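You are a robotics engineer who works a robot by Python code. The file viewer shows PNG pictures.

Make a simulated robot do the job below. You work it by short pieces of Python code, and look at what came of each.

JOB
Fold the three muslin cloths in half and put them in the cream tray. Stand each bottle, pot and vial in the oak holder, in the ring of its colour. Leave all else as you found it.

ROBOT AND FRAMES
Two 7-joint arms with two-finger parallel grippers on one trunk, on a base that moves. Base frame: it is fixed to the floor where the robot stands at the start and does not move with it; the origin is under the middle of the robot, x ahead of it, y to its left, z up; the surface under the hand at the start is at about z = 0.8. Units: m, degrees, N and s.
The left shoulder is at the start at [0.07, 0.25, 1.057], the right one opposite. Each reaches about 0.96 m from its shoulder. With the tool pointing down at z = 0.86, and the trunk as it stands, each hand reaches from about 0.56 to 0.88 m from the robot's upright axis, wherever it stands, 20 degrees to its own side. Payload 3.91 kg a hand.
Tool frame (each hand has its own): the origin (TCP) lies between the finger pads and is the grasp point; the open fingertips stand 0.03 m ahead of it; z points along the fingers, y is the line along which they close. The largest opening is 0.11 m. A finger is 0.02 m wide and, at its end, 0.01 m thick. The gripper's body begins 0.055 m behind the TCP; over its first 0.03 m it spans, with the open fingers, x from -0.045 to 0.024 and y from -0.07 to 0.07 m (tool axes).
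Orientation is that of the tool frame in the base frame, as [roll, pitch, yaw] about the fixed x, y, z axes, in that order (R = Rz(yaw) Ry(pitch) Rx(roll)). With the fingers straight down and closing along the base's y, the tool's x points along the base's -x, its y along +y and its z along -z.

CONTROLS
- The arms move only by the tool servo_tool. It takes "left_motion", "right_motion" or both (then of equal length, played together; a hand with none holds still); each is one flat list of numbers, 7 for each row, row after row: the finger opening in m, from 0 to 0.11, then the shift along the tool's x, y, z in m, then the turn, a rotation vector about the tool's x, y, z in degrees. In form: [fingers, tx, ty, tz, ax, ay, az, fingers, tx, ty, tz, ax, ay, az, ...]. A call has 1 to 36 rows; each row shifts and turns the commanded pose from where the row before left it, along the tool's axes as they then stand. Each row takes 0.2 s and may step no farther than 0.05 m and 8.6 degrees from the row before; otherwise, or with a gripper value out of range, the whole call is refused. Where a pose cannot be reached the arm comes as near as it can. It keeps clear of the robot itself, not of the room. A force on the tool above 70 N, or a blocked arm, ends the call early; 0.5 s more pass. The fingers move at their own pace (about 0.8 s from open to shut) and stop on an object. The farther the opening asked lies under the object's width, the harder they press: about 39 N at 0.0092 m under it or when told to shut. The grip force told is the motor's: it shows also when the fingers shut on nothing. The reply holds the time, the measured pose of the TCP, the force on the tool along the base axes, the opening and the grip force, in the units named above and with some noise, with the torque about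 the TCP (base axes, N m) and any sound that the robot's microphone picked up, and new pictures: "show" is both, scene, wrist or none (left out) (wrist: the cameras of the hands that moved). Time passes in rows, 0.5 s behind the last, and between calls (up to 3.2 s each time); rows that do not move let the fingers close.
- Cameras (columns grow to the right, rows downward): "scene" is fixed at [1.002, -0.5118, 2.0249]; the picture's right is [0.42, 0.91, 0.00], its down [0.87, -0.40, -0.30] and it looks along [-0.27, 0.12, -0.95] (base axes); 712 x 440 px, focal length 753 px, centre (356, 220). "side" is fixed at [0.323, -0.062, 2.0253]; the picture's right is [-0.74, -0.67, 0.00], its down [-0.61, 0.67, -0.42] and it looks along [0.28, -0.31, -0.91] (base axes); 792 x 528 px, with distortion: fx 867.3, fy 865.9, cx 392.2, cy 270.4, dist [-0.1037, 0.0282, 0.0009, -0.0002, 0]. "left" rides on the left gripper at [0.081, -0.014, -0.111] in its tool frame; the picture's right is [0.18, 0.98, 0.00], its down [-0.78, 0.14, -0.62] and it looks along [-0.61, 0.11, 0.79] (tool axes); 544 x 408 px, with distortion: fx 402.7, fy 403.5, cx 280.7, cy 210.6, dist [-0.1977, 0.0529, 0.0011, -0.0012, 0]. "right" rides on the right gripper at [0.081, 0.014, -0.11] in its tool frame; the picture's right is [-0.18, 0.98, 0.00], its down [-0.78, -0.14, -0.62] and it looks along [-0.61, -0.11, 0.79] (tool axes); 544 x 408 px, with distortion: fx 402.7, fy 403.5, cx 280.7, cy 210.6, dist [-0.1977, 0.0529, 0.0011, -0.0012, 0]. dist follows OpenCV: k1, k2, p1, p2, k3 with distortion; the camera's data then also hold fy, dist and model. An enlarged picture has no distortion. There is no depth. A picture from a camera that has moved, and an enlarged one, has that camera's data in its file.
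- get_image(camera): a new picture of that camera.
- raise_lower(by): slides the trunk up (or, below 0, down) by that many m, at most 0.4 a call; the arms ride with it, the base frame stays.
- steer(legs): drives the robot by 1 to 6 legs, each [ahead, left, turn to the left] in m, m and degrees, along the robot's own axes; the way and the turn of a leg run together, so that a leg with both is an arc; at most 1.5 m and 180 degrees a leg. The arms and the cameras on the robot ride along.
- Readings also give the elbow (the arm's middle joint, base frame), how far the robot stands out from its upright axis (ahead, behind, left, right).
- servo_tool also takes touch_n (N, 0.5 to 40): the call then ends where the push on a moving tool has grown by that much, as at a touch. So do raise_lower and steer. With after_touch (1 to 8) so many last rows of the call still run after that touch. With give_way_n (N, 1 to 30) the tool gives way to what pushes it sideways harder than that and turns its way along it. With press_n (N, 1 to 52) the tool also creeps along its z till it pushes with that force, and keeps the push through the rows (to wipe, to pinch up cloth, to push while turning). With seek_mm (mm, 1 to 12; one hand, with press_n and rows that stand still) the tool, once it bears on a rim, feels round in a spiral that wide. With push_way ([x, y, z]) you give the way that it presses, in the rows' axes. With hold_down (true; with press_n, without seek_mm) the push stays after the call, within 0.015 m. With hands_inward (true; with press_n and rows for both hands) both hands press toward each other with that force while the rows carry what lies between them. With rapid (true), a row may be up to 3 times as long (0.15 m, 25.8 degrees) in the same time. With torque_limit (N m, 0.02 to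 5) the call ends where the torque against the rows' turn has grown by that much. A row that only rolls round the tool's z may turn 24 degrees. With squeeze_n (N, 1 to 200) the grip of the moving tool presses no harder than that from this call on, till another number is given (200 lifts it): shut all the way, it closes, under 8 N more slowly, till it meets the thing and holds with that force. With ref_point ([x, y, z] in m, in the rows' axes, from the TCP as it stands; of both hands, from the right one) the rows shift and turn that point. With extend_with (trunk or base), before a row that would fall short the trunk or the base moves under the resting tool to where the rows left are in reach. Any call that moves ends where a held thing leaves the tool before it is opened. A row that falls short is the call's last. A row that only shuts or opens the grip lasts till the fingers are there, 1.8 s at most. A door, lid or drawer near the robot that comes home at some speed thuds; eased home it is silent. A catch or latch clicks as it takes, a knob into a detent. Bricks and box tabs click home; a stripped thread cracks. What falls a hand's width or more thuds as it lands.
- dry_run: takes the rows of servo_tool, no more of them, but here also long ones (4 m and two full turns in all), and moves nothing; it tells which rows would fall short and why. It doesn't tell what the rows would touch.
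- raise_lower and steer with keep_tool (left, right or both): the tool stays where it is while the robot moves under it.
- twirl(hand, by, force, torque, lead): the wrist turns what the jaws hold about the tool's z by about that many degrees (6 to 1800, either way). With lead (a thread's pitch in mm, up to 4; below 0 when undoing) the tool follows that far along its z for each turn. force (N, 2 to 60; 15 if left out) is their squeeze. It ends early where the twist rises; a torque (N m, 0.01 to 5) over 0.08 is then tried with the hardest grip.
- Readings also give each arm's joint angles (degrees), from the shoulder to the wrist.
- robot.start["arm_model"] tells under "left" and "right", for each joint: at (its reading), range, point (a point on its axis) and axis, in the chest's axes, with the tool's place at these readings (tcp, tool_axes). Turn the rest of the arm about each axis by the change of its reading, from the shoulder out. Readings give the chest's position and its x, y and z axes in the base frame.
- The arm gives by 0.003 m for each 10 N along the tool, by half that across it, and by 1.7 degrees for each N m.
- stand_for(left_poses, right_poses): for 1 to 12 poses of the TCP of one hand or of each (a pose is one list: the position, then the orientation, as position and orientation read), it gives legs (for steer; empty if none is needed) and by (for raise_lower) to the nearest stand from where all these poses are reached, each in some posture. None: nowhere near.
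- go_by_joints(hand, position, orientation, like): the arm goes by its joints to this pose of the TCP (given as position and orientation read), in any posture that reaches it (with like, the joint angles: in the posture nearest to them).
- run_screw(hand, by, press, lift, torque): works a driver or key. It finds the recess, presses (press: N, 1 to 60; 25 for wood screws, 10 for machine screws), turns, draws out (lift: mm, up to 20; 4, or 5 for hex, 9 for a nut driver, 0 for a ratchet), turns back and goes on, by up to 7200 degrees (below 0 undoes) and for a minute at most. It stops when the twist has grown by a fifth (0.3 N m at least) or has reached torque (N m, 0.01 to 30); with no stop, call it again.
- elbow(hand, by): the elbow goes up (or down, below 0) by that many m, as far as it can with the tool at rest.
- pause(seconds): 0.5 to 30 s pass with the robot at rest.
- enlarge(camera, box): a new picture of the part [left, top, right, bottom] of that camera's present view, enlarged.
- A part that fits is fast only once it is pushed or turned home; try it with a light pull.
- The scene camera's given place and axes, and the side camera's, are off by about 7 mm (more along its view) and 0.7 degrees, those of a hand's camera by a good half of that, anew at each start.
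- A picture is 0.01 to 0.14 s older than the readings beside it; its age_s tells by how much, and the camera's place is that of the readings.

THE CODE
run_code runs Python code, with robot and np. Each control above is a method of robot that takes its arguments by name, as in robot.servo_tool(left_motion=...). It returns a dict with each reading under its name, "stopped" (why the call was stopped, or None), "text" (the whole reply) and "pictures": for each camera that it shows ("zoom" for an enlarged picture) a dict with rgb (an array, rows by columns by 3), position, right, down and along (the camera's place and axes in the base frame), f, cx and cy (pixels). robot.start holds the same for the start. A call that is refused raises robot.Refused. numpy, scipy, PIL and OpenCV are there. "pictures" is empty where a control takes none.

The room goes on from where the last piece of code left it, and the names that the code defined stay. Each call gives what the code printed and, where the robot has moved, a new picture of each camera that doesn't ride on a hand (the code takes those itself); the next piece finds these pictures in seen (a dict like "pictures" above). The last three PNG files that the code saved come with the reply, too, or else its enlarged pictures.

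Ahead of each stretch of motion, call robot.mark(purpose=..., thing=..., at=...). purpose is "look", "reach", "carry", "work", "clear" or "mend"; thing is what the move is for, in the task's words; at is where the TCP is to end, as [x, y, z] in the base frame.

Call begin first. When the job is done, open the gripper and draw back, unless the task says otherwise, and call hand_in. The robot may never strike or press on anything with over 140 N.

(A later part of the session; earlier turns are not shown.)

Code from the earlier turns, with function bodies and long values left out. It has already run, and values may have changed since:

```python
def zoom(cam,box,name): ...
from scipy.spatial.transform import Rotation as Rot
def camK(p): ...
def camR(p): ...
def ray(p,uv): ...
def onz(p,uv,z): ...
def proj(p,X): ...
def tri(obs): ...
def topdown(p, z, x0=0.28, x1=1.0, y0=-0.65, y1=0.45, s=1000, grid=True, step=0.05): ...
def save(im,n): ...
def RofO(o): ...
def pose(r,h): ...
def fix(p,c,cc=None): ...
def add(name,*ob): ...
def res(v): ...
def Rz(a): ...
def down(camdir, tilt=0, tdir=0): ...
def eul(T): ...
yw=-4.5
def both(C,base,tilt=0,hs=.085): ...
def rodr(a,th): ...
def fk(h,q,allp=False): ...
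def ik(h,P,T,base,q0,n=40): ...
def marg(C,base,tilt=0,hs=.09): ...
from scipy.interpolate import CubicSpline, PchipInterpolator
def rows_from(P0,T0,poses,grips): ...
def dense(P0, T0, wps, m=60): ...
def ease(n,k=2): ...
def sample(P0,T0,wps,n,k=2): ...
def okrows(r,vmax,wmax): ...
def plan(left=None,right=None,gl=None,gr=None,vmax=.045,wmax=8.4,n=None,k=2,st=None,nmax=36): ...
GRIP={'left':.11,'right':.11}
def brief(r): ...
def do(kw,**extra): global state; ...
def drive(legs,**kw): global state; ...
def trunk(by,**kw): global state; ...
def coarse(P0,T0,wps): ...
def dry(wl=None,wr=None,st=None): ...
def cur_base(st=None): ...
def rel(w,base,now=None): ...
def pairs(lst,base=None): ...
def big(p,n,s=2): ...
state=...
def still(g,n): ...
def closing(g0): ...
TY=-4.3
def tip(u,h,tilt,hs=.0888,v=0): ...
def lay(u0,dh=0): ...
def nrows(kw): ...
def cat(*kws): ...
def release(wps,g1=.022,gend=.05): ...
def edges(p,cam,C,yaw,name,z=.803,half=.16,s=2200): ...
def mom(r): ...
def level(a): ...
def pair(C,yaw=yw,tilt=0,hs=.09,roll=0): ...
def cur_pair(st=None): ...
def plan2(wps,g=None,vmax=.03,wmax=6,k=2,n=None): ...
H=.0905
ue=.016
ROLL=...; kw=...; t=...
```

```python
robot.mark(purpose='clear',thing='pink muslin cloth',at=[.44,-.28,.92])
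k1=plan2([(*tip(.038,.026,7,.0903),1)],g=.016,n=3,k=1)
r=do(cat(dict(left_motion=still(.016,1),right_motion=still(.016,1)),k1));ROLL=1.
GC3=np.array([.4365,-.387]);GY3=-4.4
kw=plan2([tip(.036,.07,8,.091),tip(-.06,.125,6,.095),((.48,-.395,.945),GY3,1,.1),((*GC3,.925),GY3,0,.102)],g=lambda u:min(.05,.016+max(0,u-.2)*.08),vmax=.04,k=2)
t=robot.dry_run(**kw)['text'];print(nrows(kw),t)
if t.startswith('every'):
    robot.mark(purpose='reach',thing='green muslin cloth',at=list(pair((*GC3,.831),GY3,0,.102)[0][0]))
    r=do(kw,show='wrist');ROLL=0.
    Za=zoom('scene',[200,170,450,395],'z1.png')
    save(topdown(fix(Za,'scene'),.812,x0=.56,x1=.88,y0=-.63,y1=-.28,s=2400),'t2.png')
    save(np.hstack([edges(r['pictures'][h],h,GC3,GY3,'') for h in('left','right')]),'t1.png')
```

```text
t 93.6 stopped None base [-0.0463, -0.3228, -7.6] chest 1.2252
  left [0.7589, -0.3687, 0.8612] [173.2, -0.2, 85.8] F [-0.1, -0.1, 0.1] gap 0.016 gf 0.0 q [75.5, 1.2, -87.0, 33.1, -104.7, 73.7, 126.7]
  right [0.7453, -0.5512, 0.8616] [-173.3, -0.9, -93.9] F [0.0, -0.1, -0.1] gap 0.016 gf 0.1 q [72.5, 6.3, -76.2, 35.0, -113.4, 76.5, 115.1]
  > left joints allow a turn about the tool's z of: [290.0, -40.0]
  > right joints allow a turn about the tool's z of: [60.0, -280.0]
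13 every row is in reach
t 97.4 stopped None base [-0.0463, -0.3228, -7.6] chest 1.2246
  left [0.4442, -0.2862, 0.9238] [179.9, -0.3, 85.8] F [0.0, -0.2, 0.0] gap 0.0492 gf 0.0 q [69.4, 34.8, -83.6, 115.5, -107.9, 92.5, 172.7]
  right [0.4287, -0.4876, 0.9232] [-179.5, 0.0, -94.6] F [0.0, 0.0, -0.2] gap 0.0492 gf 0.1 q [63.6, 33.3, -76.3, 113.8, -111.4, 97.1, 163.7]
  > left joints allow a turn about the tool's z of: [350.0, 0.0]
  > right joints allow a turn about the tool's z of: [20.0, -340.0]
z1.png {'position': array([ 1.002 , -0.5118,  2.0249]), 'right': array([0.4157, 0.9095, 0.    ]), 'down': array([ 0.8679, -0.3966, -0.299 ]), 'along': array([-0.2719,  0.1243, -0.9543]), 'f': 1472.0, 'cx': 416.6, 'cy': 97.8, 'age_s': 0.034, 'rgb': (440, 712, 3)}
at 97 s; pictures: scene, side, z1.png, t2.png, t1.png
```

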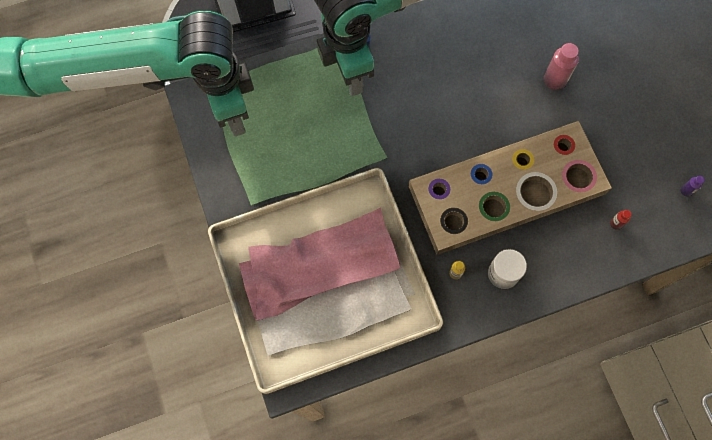

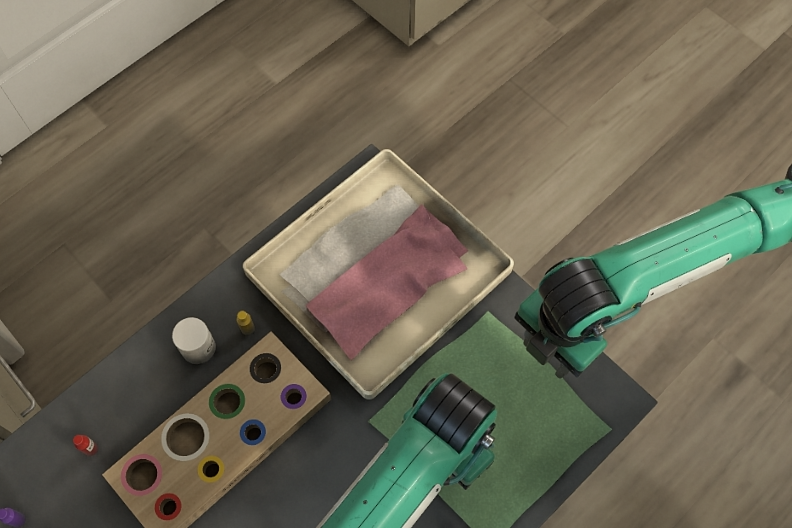

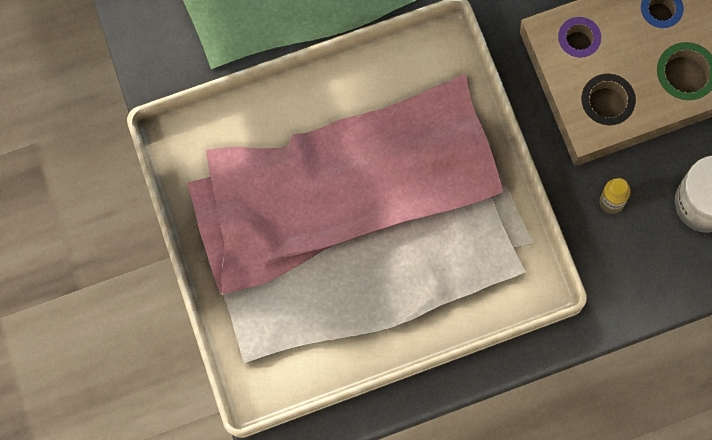

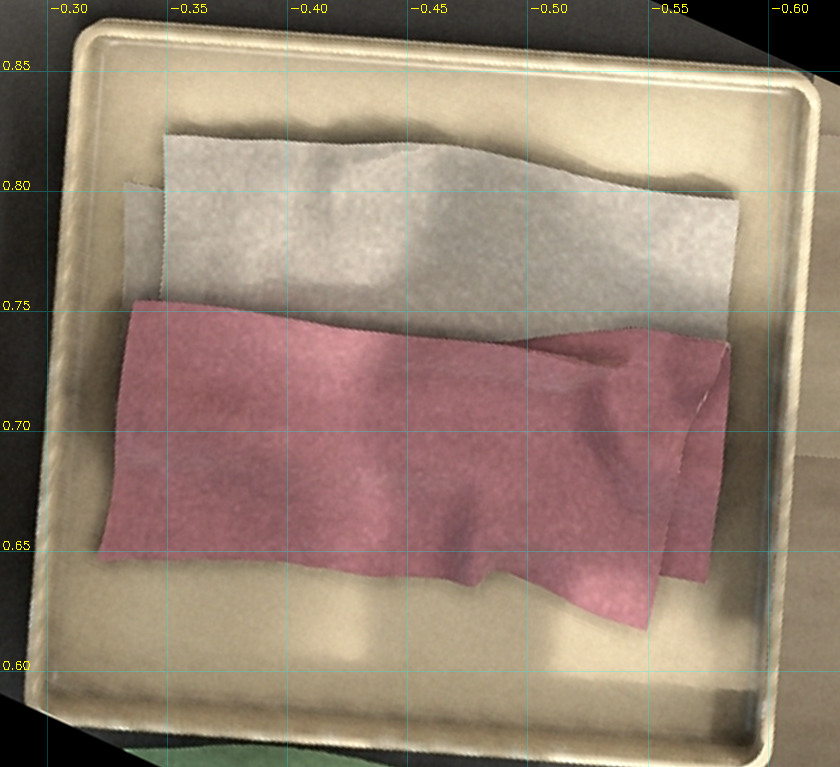

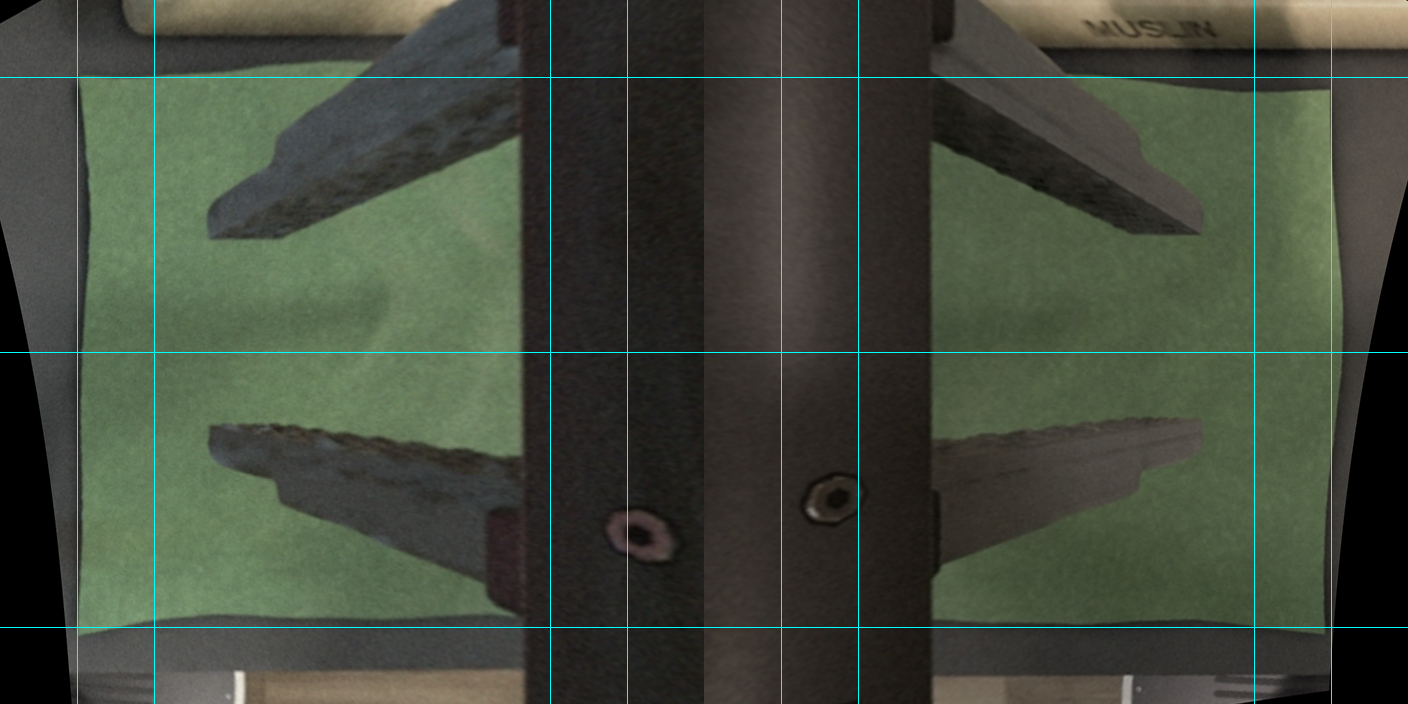

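```python
robot.mark(purpose='mend',thing='pink muslin cloth',at=[.633,-.557,.836])
TRr=down(TY-90)
kw=plan(right=[((.56,-.525,.915),TRr),((.627,-.537,.862),TRr)],gr=lambda u:max(0,.05-.1*u) if .05-.1*u>.011 else 0,vmax=.04)
t=robot.dry_run(**kw)['text'];print(nrows(kw),t)
r=do(kw,show='wrist')
q=fix(r['pictures']['right'],'right')
big(r['pictures']['right'],'right.png')
save(topdown(q,.807,x0=.58,x1=.72,y0=-.6,y1=-.46,s=5000,step=.01),'t1.png')
```

```text
8 every row is in reach
t 99.6 stopped None base [-0.0463, -0.3228, -7.6] chest 1.2246
  left [0.444, -0.2861, 0.9239] [179.9, -0.3, 85.8] F [-0.1, -0.1, -0.1] gap 0.0492 gf 0.1 q [69.4, 34.8, -83.6, 115.7, -107.9, 92.5, 172.8]
  right [0.6272, -0.5369, 0.8613] [179.6, -0.2, -94.2] F [-0.1, -0.1, -0.1] gap 0.0 gf 27.8 q [67.0, 21.1, -76.2, 69.3, -111.9, 87.3, 133.0]
  > right joints allow a turn about the tool's z of: [40.0, -300.0]
at 100 s; pictures: scene, side, right.png, t1.png
```

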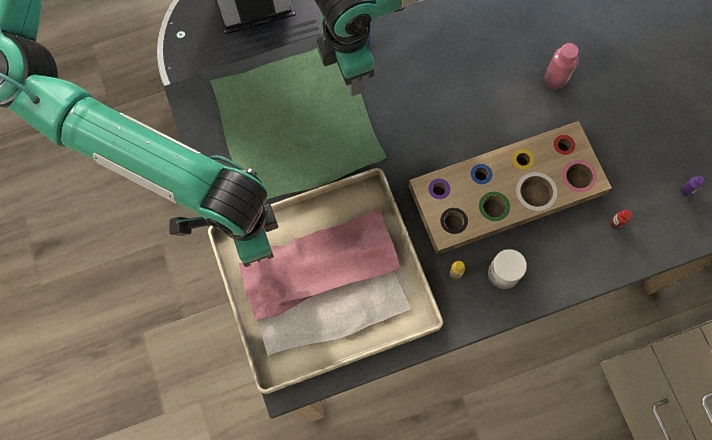

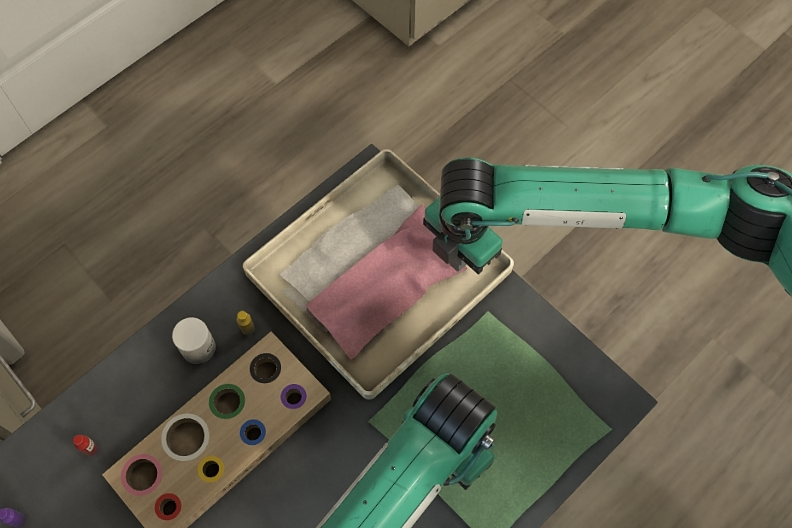

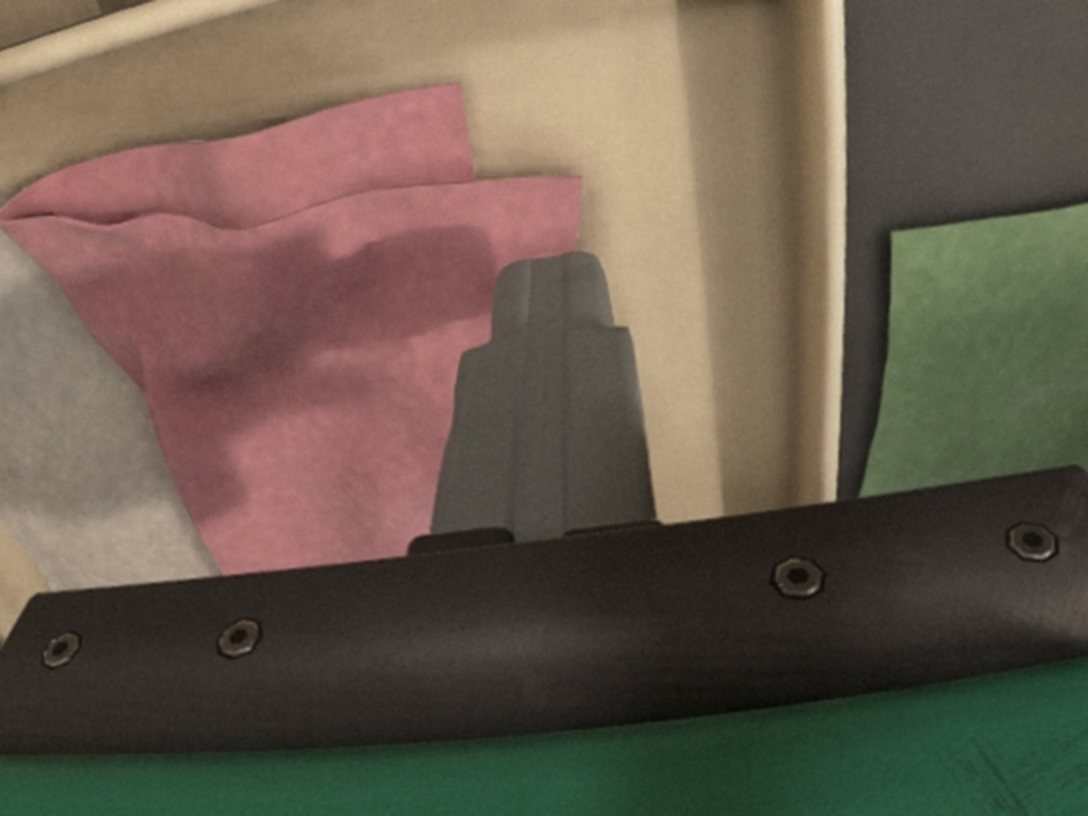

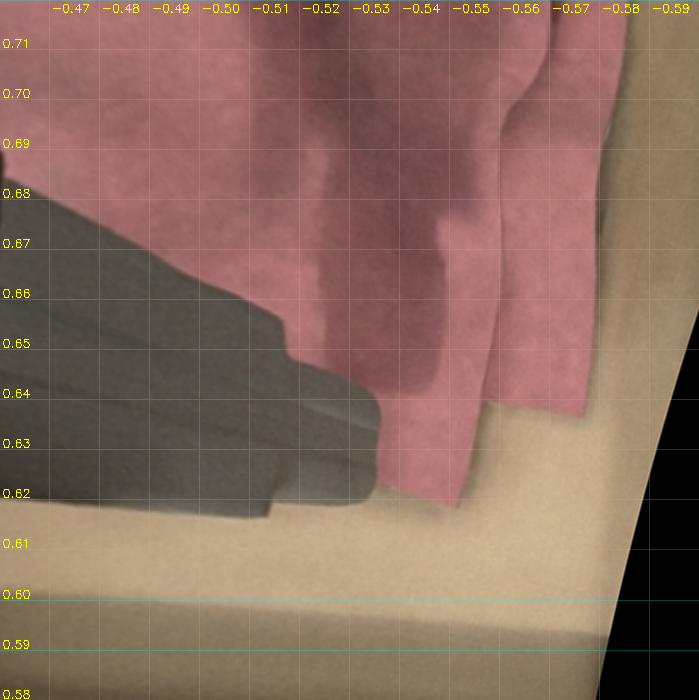

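```python
kw=plan(right=[((.629,-.541,.841),TRr)],gr=0,vmax=.012,k=1)
r=do(kw)
r=do(dict(right_motion=still(0,5)+[0,.004,-.0005,0,0,0,0]*5),press_n=3,show='wrist')
big(r['pictures']['right'],'right.png')
save(topdown(fix(r['pictures']['right'],'right'),.807,x0=.58,x1=.72,y0=-.6,y1=-.46,s=5000,step=.01),'t1.png')
```

```text
t 100.3 stopped None base [-0.0462, -0.3228, -7.6] chest 1.2246
  left [0.4441, -0.2861, 0.9238] [179.9, -0.3, 85.8] F [0.2, -0.3, -0.1] gap 0.0492 gf 0.1 q [69.4, 34.8, -83.6, 115.6, -107.9, 92.5, 172.8]
  right [0.6288, -0.5413, 0.8401] [-179.8, 0.1, -94.3] F [0.1, -0.1, -0.2] gap 0.0 gf 27.8 q [65.6, 21.0, -76.6, 67.9, -112.9, 84.9, 132.0]
  > right joints allow a turn about the tool's z of: [40.0, -300.0]
t 102.8 stopped None base [-0.0462, -0.3228, -7.6] chest 1.2246
  left [0.444, -0.286, 0.9238] [179.9, -0.3, 85.8] F [-0.2, -0.1, -0.2] gap 0.0492 gf 0.1 q [69.4, 34.8, -83.6, 115.6, -107.9, 92.5, 172.8]
  right [0.6298, -0.5608, 0.8336] [-179.7, 0.1, -94.3] F [0.1, 0.8, 3.4] gap 0.0 gf 28.7 q [65.1, 22.5, -76.4, 67.4, -112.7, 83.9, 130.1]
  > right joints allow a turn about the tool's z of: [40.0, -300.0]
at 103 s; pictures: scene, side, right.png, t1.png
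```

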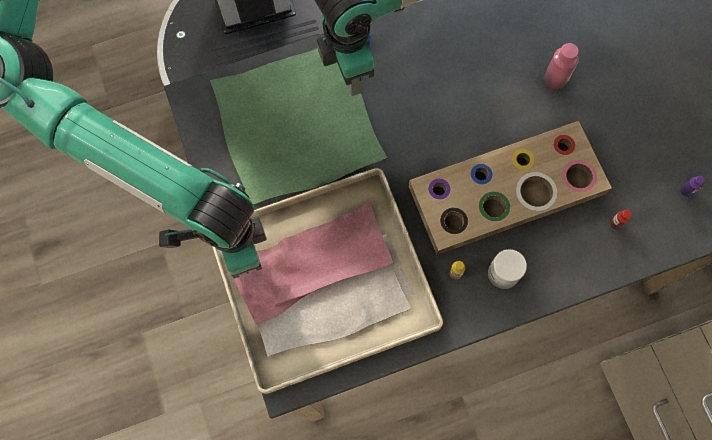

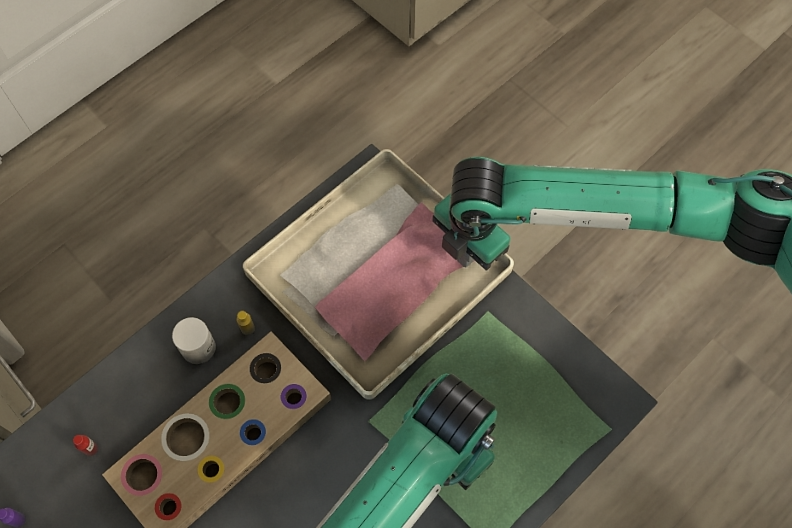

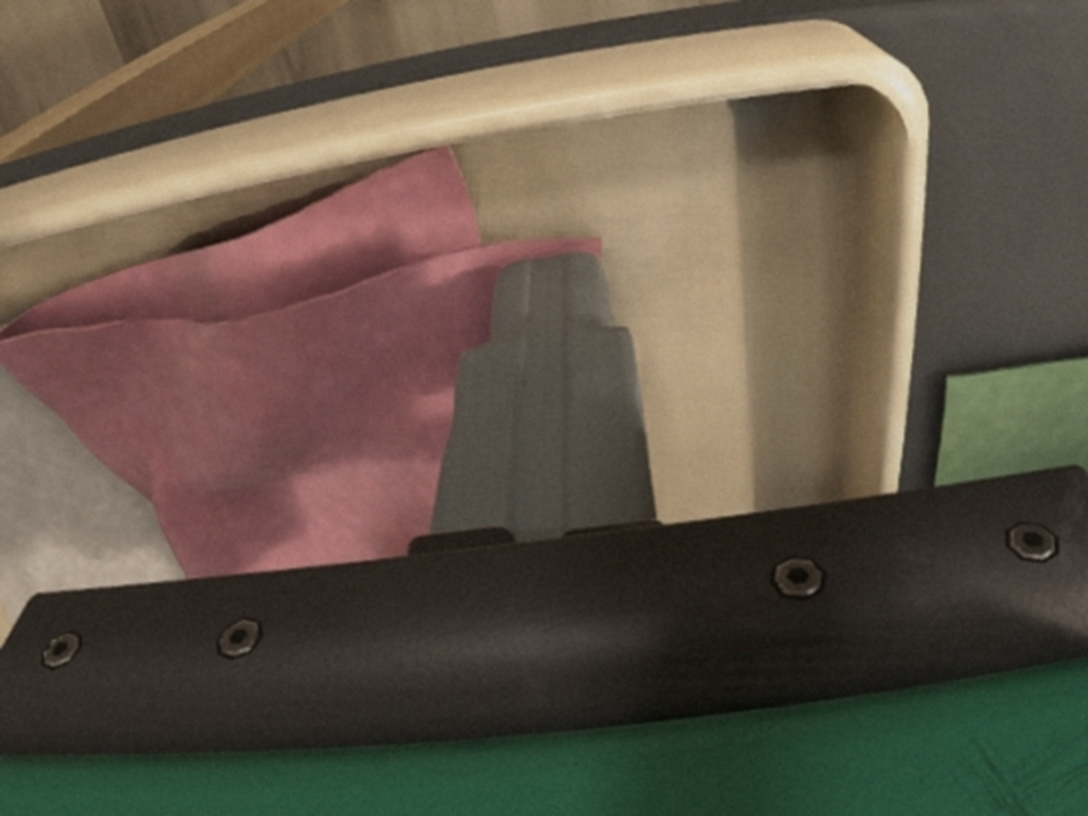

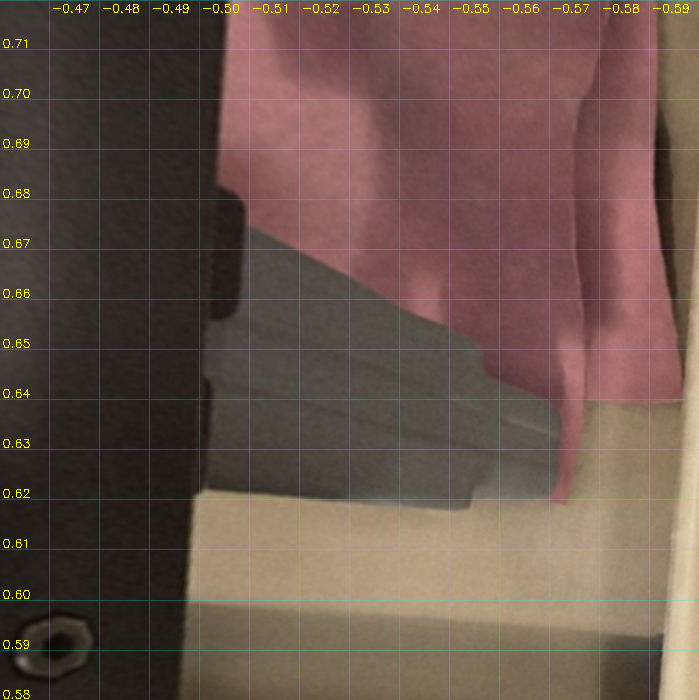

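```python
GY4=-6.1;GC4=GC3+np.array([.0002,0]);H=.102
(lp,lT),(rp,rT)=pair((*GC4,.840),GY4,0,H)
lT=lT@Rot.from_euler('x',.3,degrees=True).as_matrix();rT=rT@Rot.from_euler('x',-.3,degrees=True).as_matrix()
robot.mark(purpose='reach',thing='green muslin cloth',at=list(lp))
p0,T0=pose(state,'right')
kw=plan(left=[(lp+[0,0,.04],lT),(lp,lT)],right=[(p0+[-.002,0,.035],T0),((.55,-.53,.9),rT),(rp+[.005,0,.04],rT),(rp,rT)],gl=.05,gr=lambda u:0 if u<.2 else min(.05,.015+(u-.2)*.08),vmax=.035)
t=robot.dry_run(**kw)['text'];print(nrows(kw),t)
if t.startswith('every'):
    r=do(kw);mom(r)
    robot.mark(purpose='work',thing='green muslin cloth',at=list(lp-[0,0,.008]))
    r=do(dict(left_motion=still(.05,7),right_motion=still(.05,7)),press_n=7,show='wrist');mom(r)
    save(np.hstack([edges(r['pictures'][h],h,GC4,GY4,'') for h in('left','right')]),'t1.png')
    Za=zoom('scene',[200,170,450,395],'z1.png')
    save(topdown(fix(Za,'scene'),.812,x0=.56,x1=.88,y0=-.63,y1=-.28,s=2400),'t2.png')
```

```text
13 every row is in reach
t 105.9 stopped None base [-0.0462, -0.3228, -7.6] chest 1.2249
  left [0.4474, -0.286, 0.8406] [-179.6, 0.2, 83.8] F [-0.3, -0.1, 0.0] gap 0.0492 gf 0.0 q [62.8, 34.0, -87.4, 109.7, -115.3, 85.6, 167.4]
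  right [0.4255, -0.488, 0.8393] [179.6, 0.0, -96.2] F [-0.1, -0.1, -0.1] gap 0.0512 gf 0.0 q [56.7, 32.7, -80.0, 108.7, -118.8, 90.6, 162.1]
  > left joints allow a turn about the tool's z of: [350.0, -30.0]
  > right joints allow a turn about the tool's z of: [30.0, -340.0]
left F tool [-0.1318 -0.2874  0.0025] M tool [-0.0387  0.0143  0.    ]
right F tool [0.1102 0.0879 0.1006] M tool [ 0.0177 -0.022  -0.0002]
t 107.4 stopped None base [-0.0463, -0.3228, -7.6] chest 1.2251
  left [0.4467, -0.2859, 0.8326] [-179.8, 0.2, 83.9] F [-1.0, 0.8, 7.5] gap 0.0492 gf 0.4 q [62.0, 33.8, -87.7, 109.0, -116.2, 84.9, 167.2]
  right [0.4248, -0.4877, 0.8294] [179.5, 0.0, -96.2] F [-2.0, -1.4, 6.8] gap 0.048 gf 1.6 q [56.0, 32.5, -80.3, 107.7, -119.5, 89.7, 161.5]
  > left joints allow a turn about the tool's z of: [350.0, -30.0]
  > right joints allow a turn about the tool's z of: [30.0, -340.0]
left F tool [ 0.663  -1.1055 -7.4985] M tool [-0.068   0.1177 -0.0402]
right F tool [ 1.6078  1.8964 -6.7837] M tool [-0.1161  0.0429 -0.0096]
z1.png {'position': array([ 1.002 , -0.5118,  2.0249]), 'right': array([0.4157, 0.9095, 0.    ]), 'down': array([ 0.8679, -0.3966, -0.299 ]), 'along': array([-0.2719,  0.1243, -0.9543]), 'f': 1472.0, 'cx': 416.6, 'cy': 97.8, 'age_s': 0.047, 'rgb': (440, 712, 3)}
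at 107 s; pictures: scene, side, t1.png, z1.png, t2.png
```

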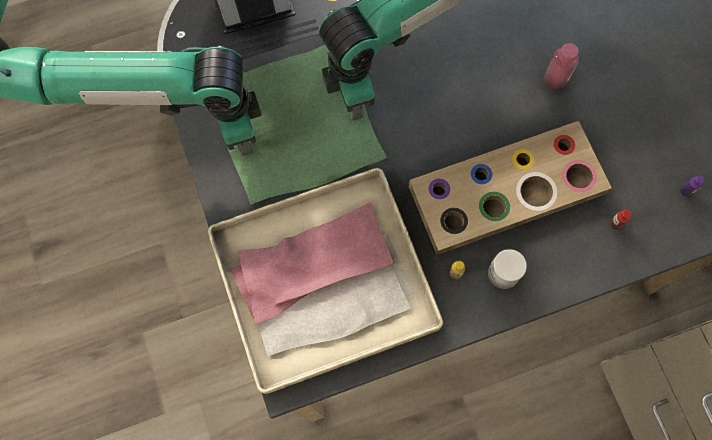

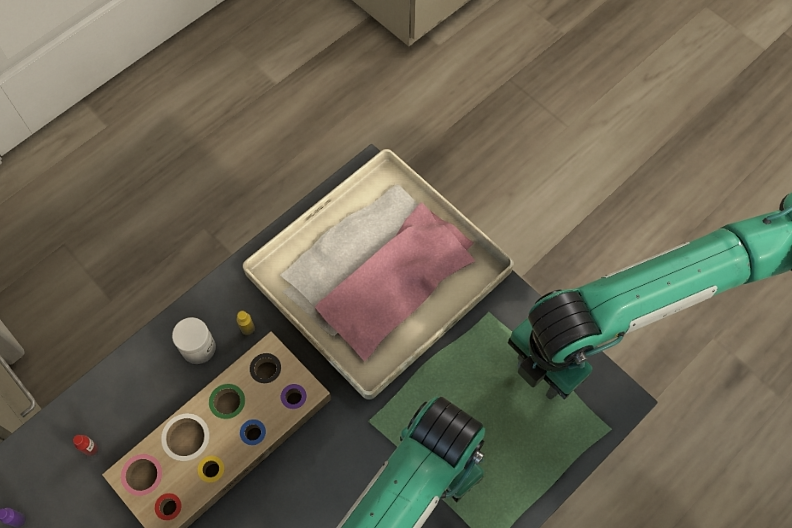

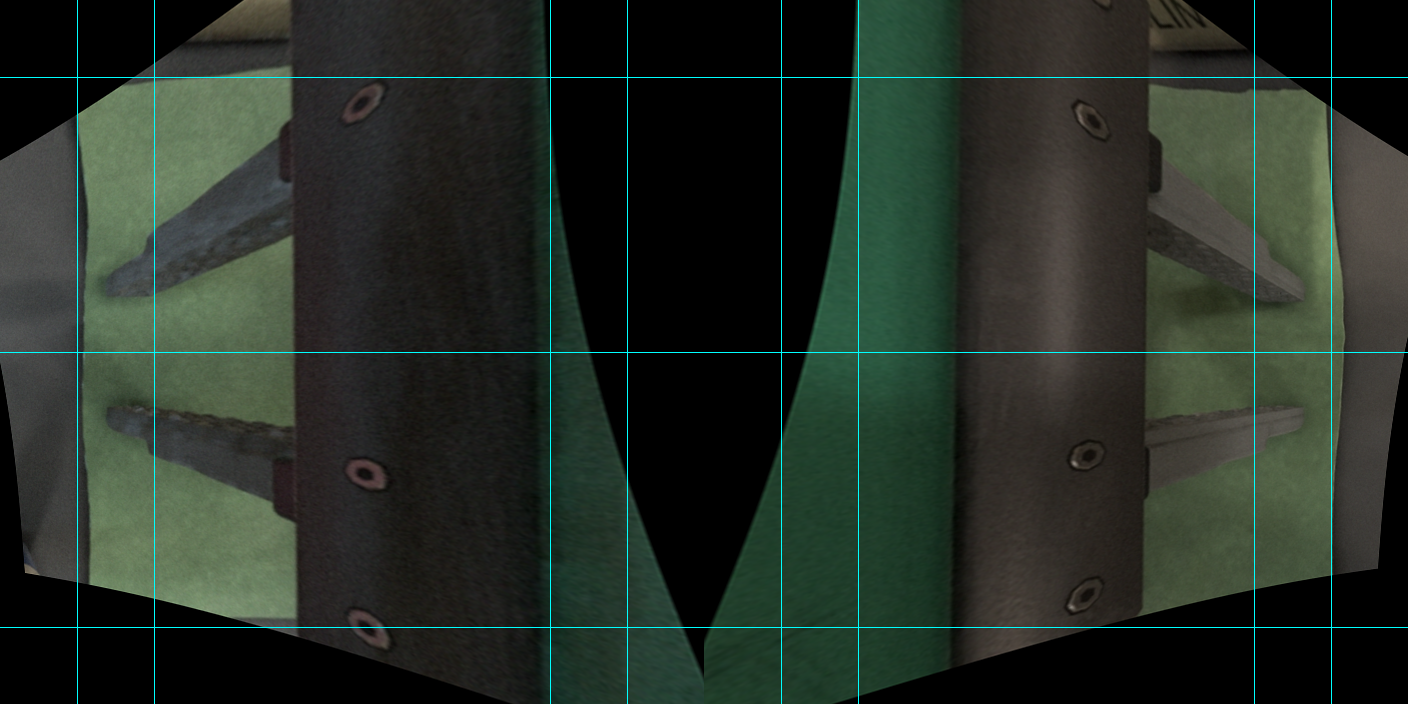

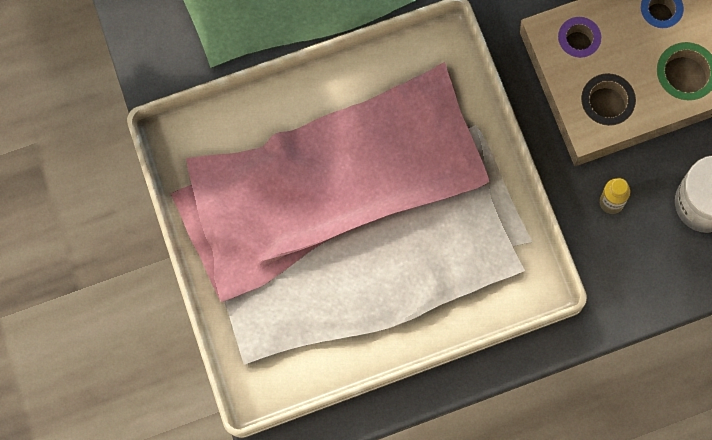

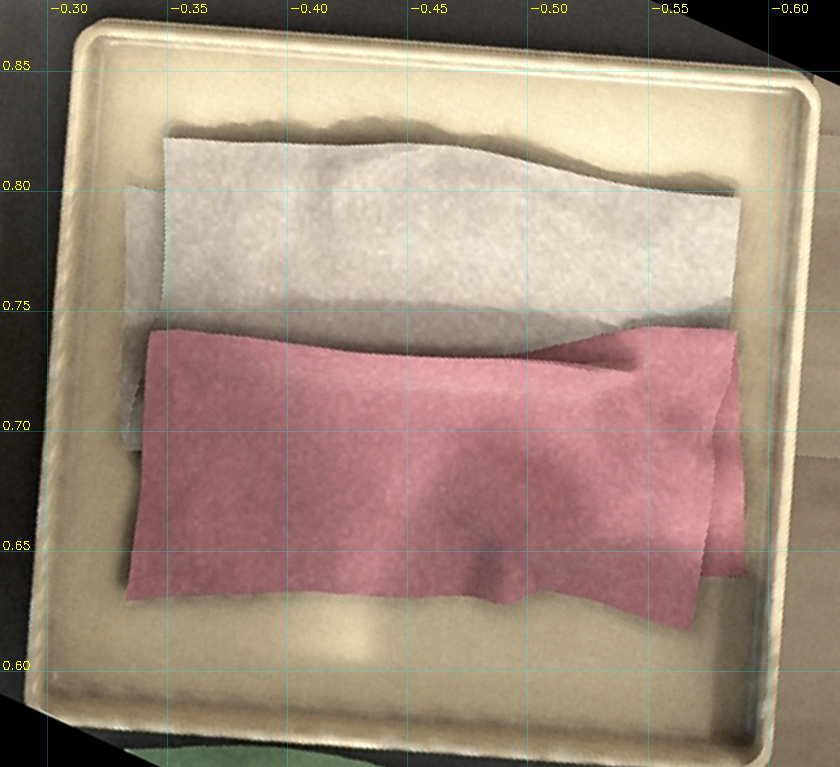

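```python
def closing(g0):
    return sum([[g,0,0,0,0,0,0] for g in (.043,.037,.031,.025,.019,.013,0,0)],[])
r=do(dict(left_motion=level(0)+closing(.05),right_motion=level(-.25)+closing(.05)),press_n=7,show='wrist');mom(r)
save(np.hstack([edges(r['pictures'][h],h,GC4,GY4,'') for h in('left','right')]),'t1.png')
ZG2=zoom('scene',[190,30,400,210],'z1.png')
save(edges(ZG2,'scene',GC4,GY4,''),'t2.png')
```

```text
t 115.8 stopped None base [-0.0462, -0.3228, -7.6] chest 1.2248
  left [0.4486, -0.2869, 0.8328] [-179.9, 0.0, 83.8] F [0.9, -0.5, 8.5] gap 0.002 gf 38.8 q [62.0, 33.6, -87.6, 108.9, -116.4, 85.1, 167.2]
  right [0.4264, -0.4874, 0.8295] [179.7, 0.2, -96.3] F [2.4, -0.1, 5.8] gap 0.002 gf 38.9 q [55.8, 32.5, -80.1, 107.7, -119.7, 89.7, 161.6]
  > left joints allow a turn about the tool's z of: [350.0, -30.0]
  > right joints allow a turn about the tool's z of: [30.0, -340.0]
left F tool [-0.3999  0.9339 -8.5016] M tool [ 0.0032  0.0298 -0.0201]
right F tool [-0.1842 -2.3661 -5.8119] M tool [ 0.0486 -0.0154 -0.0103]
z1.png {'position': array([ 1.002 , -0.5118,  2.0249]), 'right': array([0.4157, 0.9095, 0.    ]), 'down': array([ 0.8679, -0.3966, -0.299 ]), 'along': array([-0.2719,  0.1243, -0.9543]), 'f': 1839.9, 'cx': 505.1, 'cy': 464.4, 'age_s': 0.024, 'rgb': (440, 712, 3)}
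at 116 s; pictures: scene, side, t1.png, z1.png, t2.png
```

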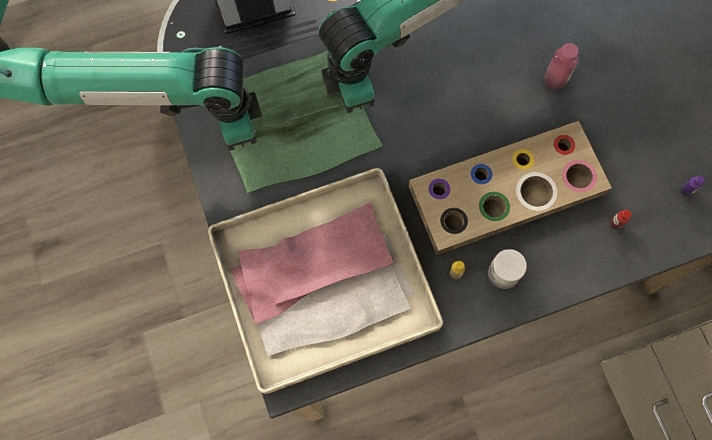

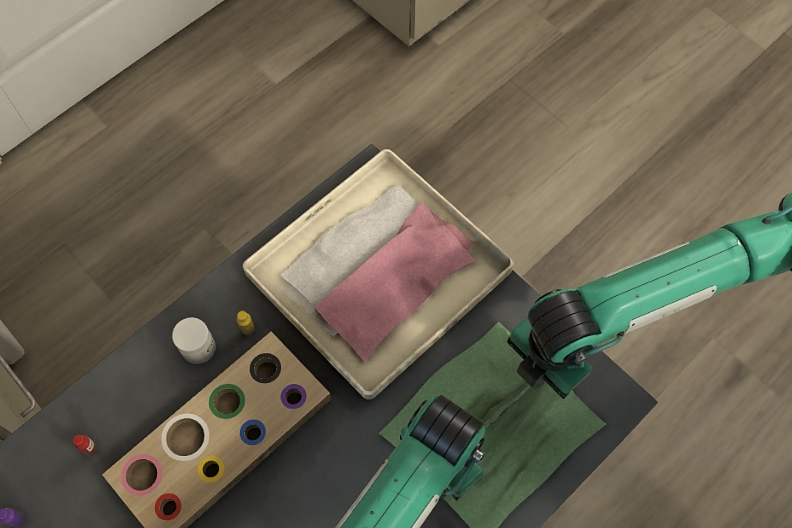

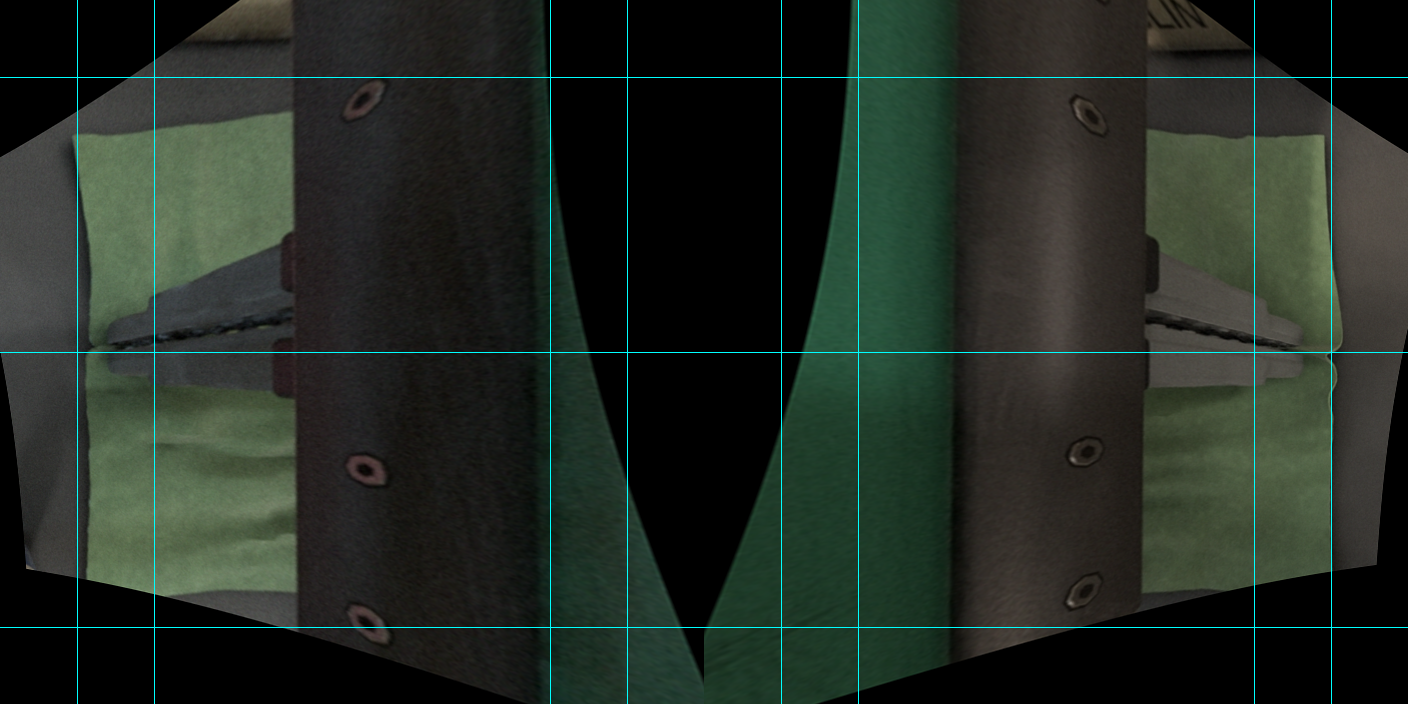

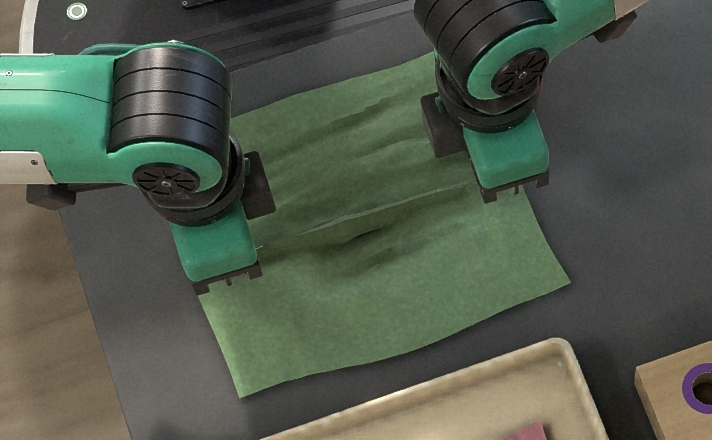

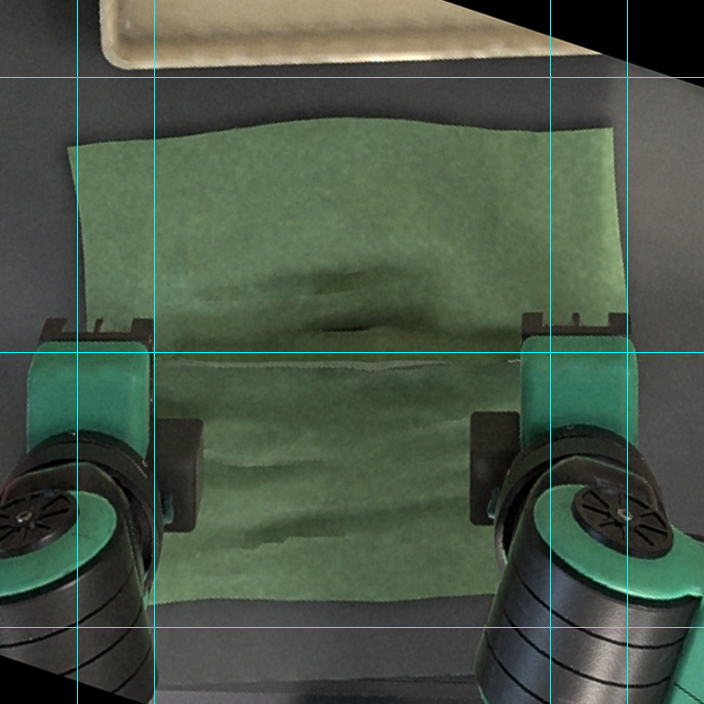

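```python
c=cur_pair();print(c);H=c[3]+.0004
robot.mark(purpose='work',thing='green muslin cloth',at=list(pair((*c[0][:2],.99),c[1],0,H)[0][0]))
kw=plan2([((c[0][0]+.002,c[0][1],.92),c[1],0,H),((.48,-.395,.985),-6,2,H),((.60,-.44,1.005),TY,12,H),tip(.036,.168,21,H)],g=0,vmax=.028,k=3)
t=robot.dry_run(**kw)['text'];print(nrows(kw),t)
if t.startswith('every'):
    r=do(kw,show='wrist');print(cur_pair())
    big(r['pictures']['left'],'left.png');big(r['pictures']['right'],'right.png')
    Za=zoom('scene',[190,200,460,400],'z1.png')
```

```text
(array([ 0.4375, -0.3871,  0.8312]), np.float64(-6.318235735784561), np.float64(-0.20003232198204893), np.float64(0.10087613692048283), 0.0)
20 every row is in reach
t 120.3 stopped None base [-0.0463, -0.3228, -7.6] chest 1.2252
  left [0.7496, -0.3584, 0.997] [159.3, 0.4, 85.6] F [-0.4, -2.6, 0.0] gap 0.002 gf 39.0 q [80.4, 14.4, -79.5, 63.6, -118.2, 79.6, 142.2]
  right [0.7368, -0.5602, 0.9961] [-159.8, -0.2, -94.0] F [0.1, 1.6, -0.2] gap 0.002 gf 39.3 q [76.6, 19.2, -71.6, 63.7, -120.3, 80.4, 128.3]
  > left joints allow a turn about the tool's z of: [310.0, -30.0]
  > right joints allow a turn about the tool's z of: [60.0, -300.0]
(array([ 0.7432, -0.4593,  0.9966]), np.float64(-3.6293598221425523), np.float64(20.44630652688608), np.float64(0.10110377094846662), 0.0)
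z1.png {'position': array([ 1.002 , -0.5118,  2.0249]), 'right': array([0.4157, 0.9095, 0.    ]), 'down': array([ 0.8679, -0.3966, -0.299 ]), 'along': array([-0.2719,  0.1243, -0.9543]), 'f': 1655.9, 'cx': 424.2, 'cy': 44.0, 'age_s': 0.035, 'rgb': (440, 712, 3)}
at 121 s; pictures: scene, side, left.png, right.png, z1.png
```

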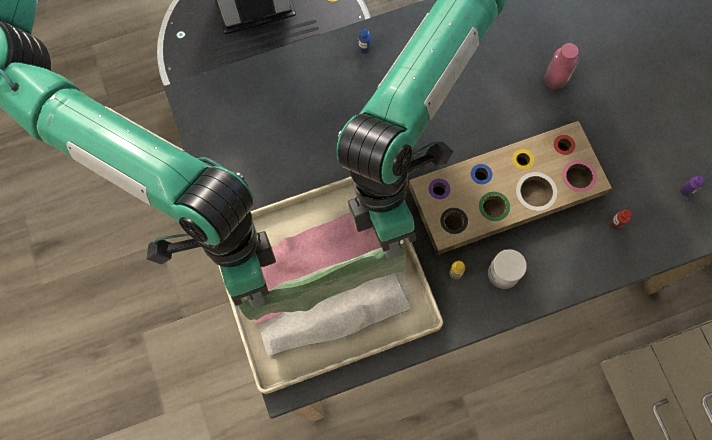

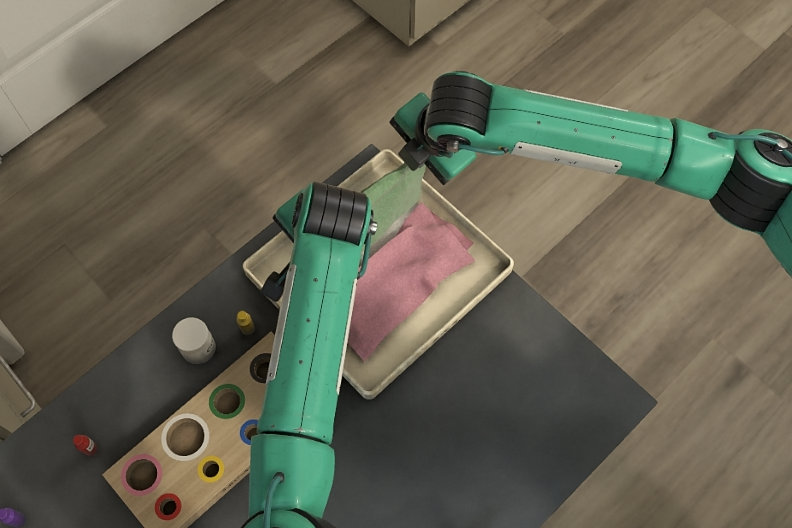

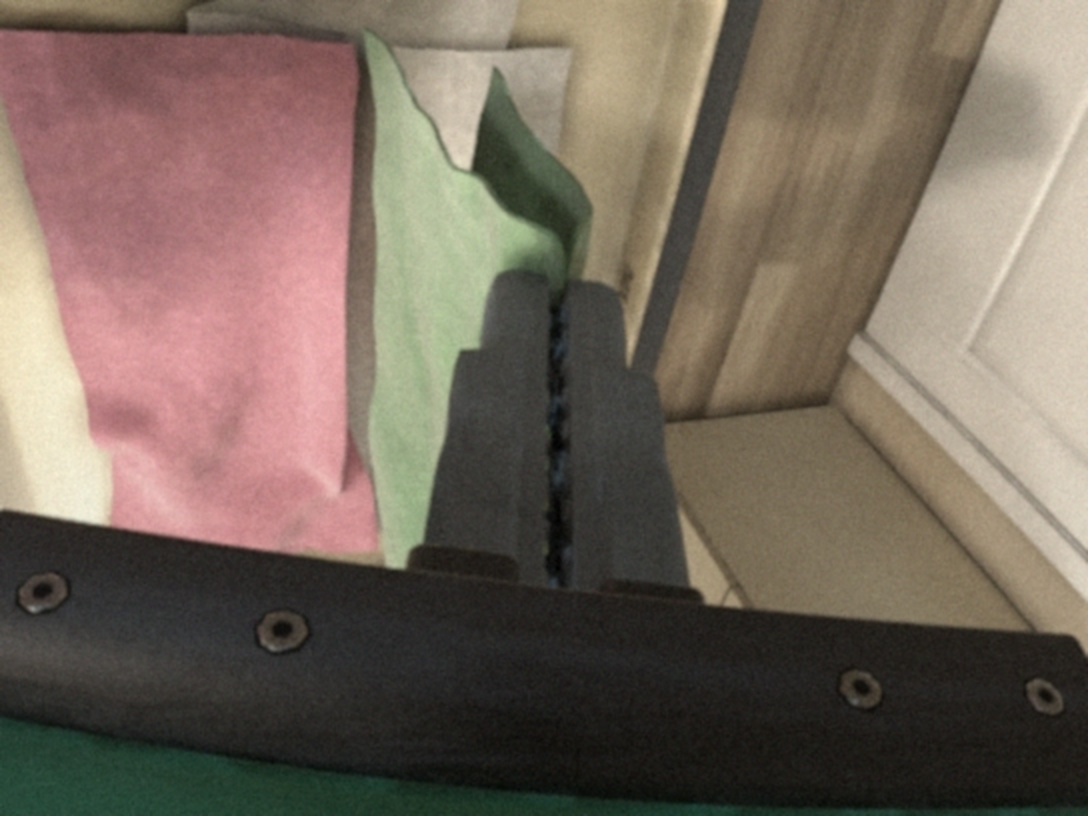

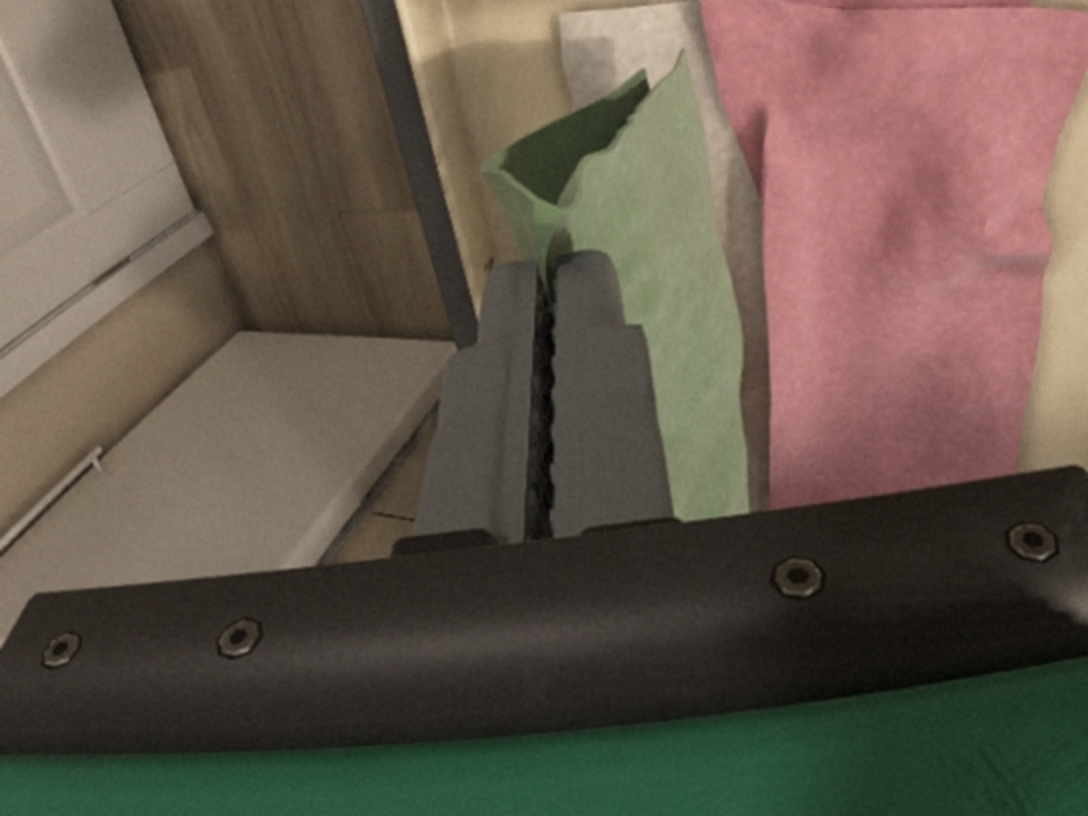

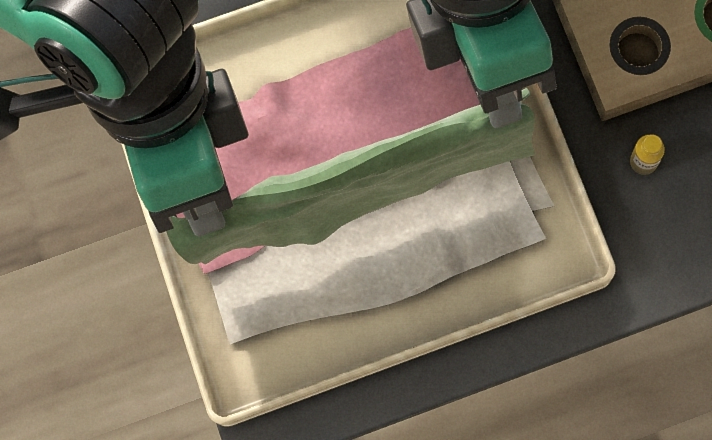

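```python
H=.1011;V=.003
robot.mark(purpose='carry',thing='green muslin cloth',at=list(pair(*tip(-.09,.026,32,H,V))[0][0]))
kw=plan2([tip(.033,.138,24,H,V),tip(.001,.109,27,H,V),tip(-.044,.067,30,H,V),tip(-.090,.026,32,H,V)],g=0,vmax=.014,k=2)
t=robot.dry_run(**kw)['text'];print(nrows(kw),t)
if t.startswith('every'):
    r=do(kw,show='wrist');print(cur_pair())
    big(r['pictures']['left'],'left.png');big(r['pictures']['right'],'right.png')
    Za=zoom('scene',[190,180,460,380],'z1.png')
```

```text
16 every row is in reach
t 125.1 stopped None base [-0.0462, -0.3228, -7.6] chest 1.2257
  left [0.6201, -0.3454, 0.8562] [148.1, -0.2, 85.5] F [0.2, -2.1, 0.0] gap 0.002 gf 39.1 q [67.5, 24.4, -90.5, 92.5, -143.1, 73.7, 169.9]
  right [0.6048, -0.5481, 0.8552] [-147.8, 0.3, -94.4] F [0.3, 1.8, -0.2] gap 0.002 gf 38.9 q [59.1, 33.2, -78.6, 95.1, -144.6, 69.4, 153.4]
  > left joints allow a turn about the tool's z of: [360.0, -20.0]
  > right joints allow a turn about the tool's z of: [40.0, -360.0]
(array([ 0.6124, -0.4467,  0.8557]), np.float64(-4.316557825202488), np.float64(32.050562545217396), np.float64(0.10163953463096928), 0.0)
z1.png {'position': array([ 1.002 , -0.5118,  2.0249]), 'right': array([0.4157, 0.9095, 0.    ]), 'down': array([ 0.8679, -0.3966, -0.299 ]), 'along': array([-0.2719,  0.1243, -0.9543]), 'f': 1655.9, 'cx': 424.2, 'cy': 88.0, 'age_s': 0.019, 'rgb': (440, 712, 3)}
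at 125 s; pictures: scene, side, left.png, right.png, z1.png
```

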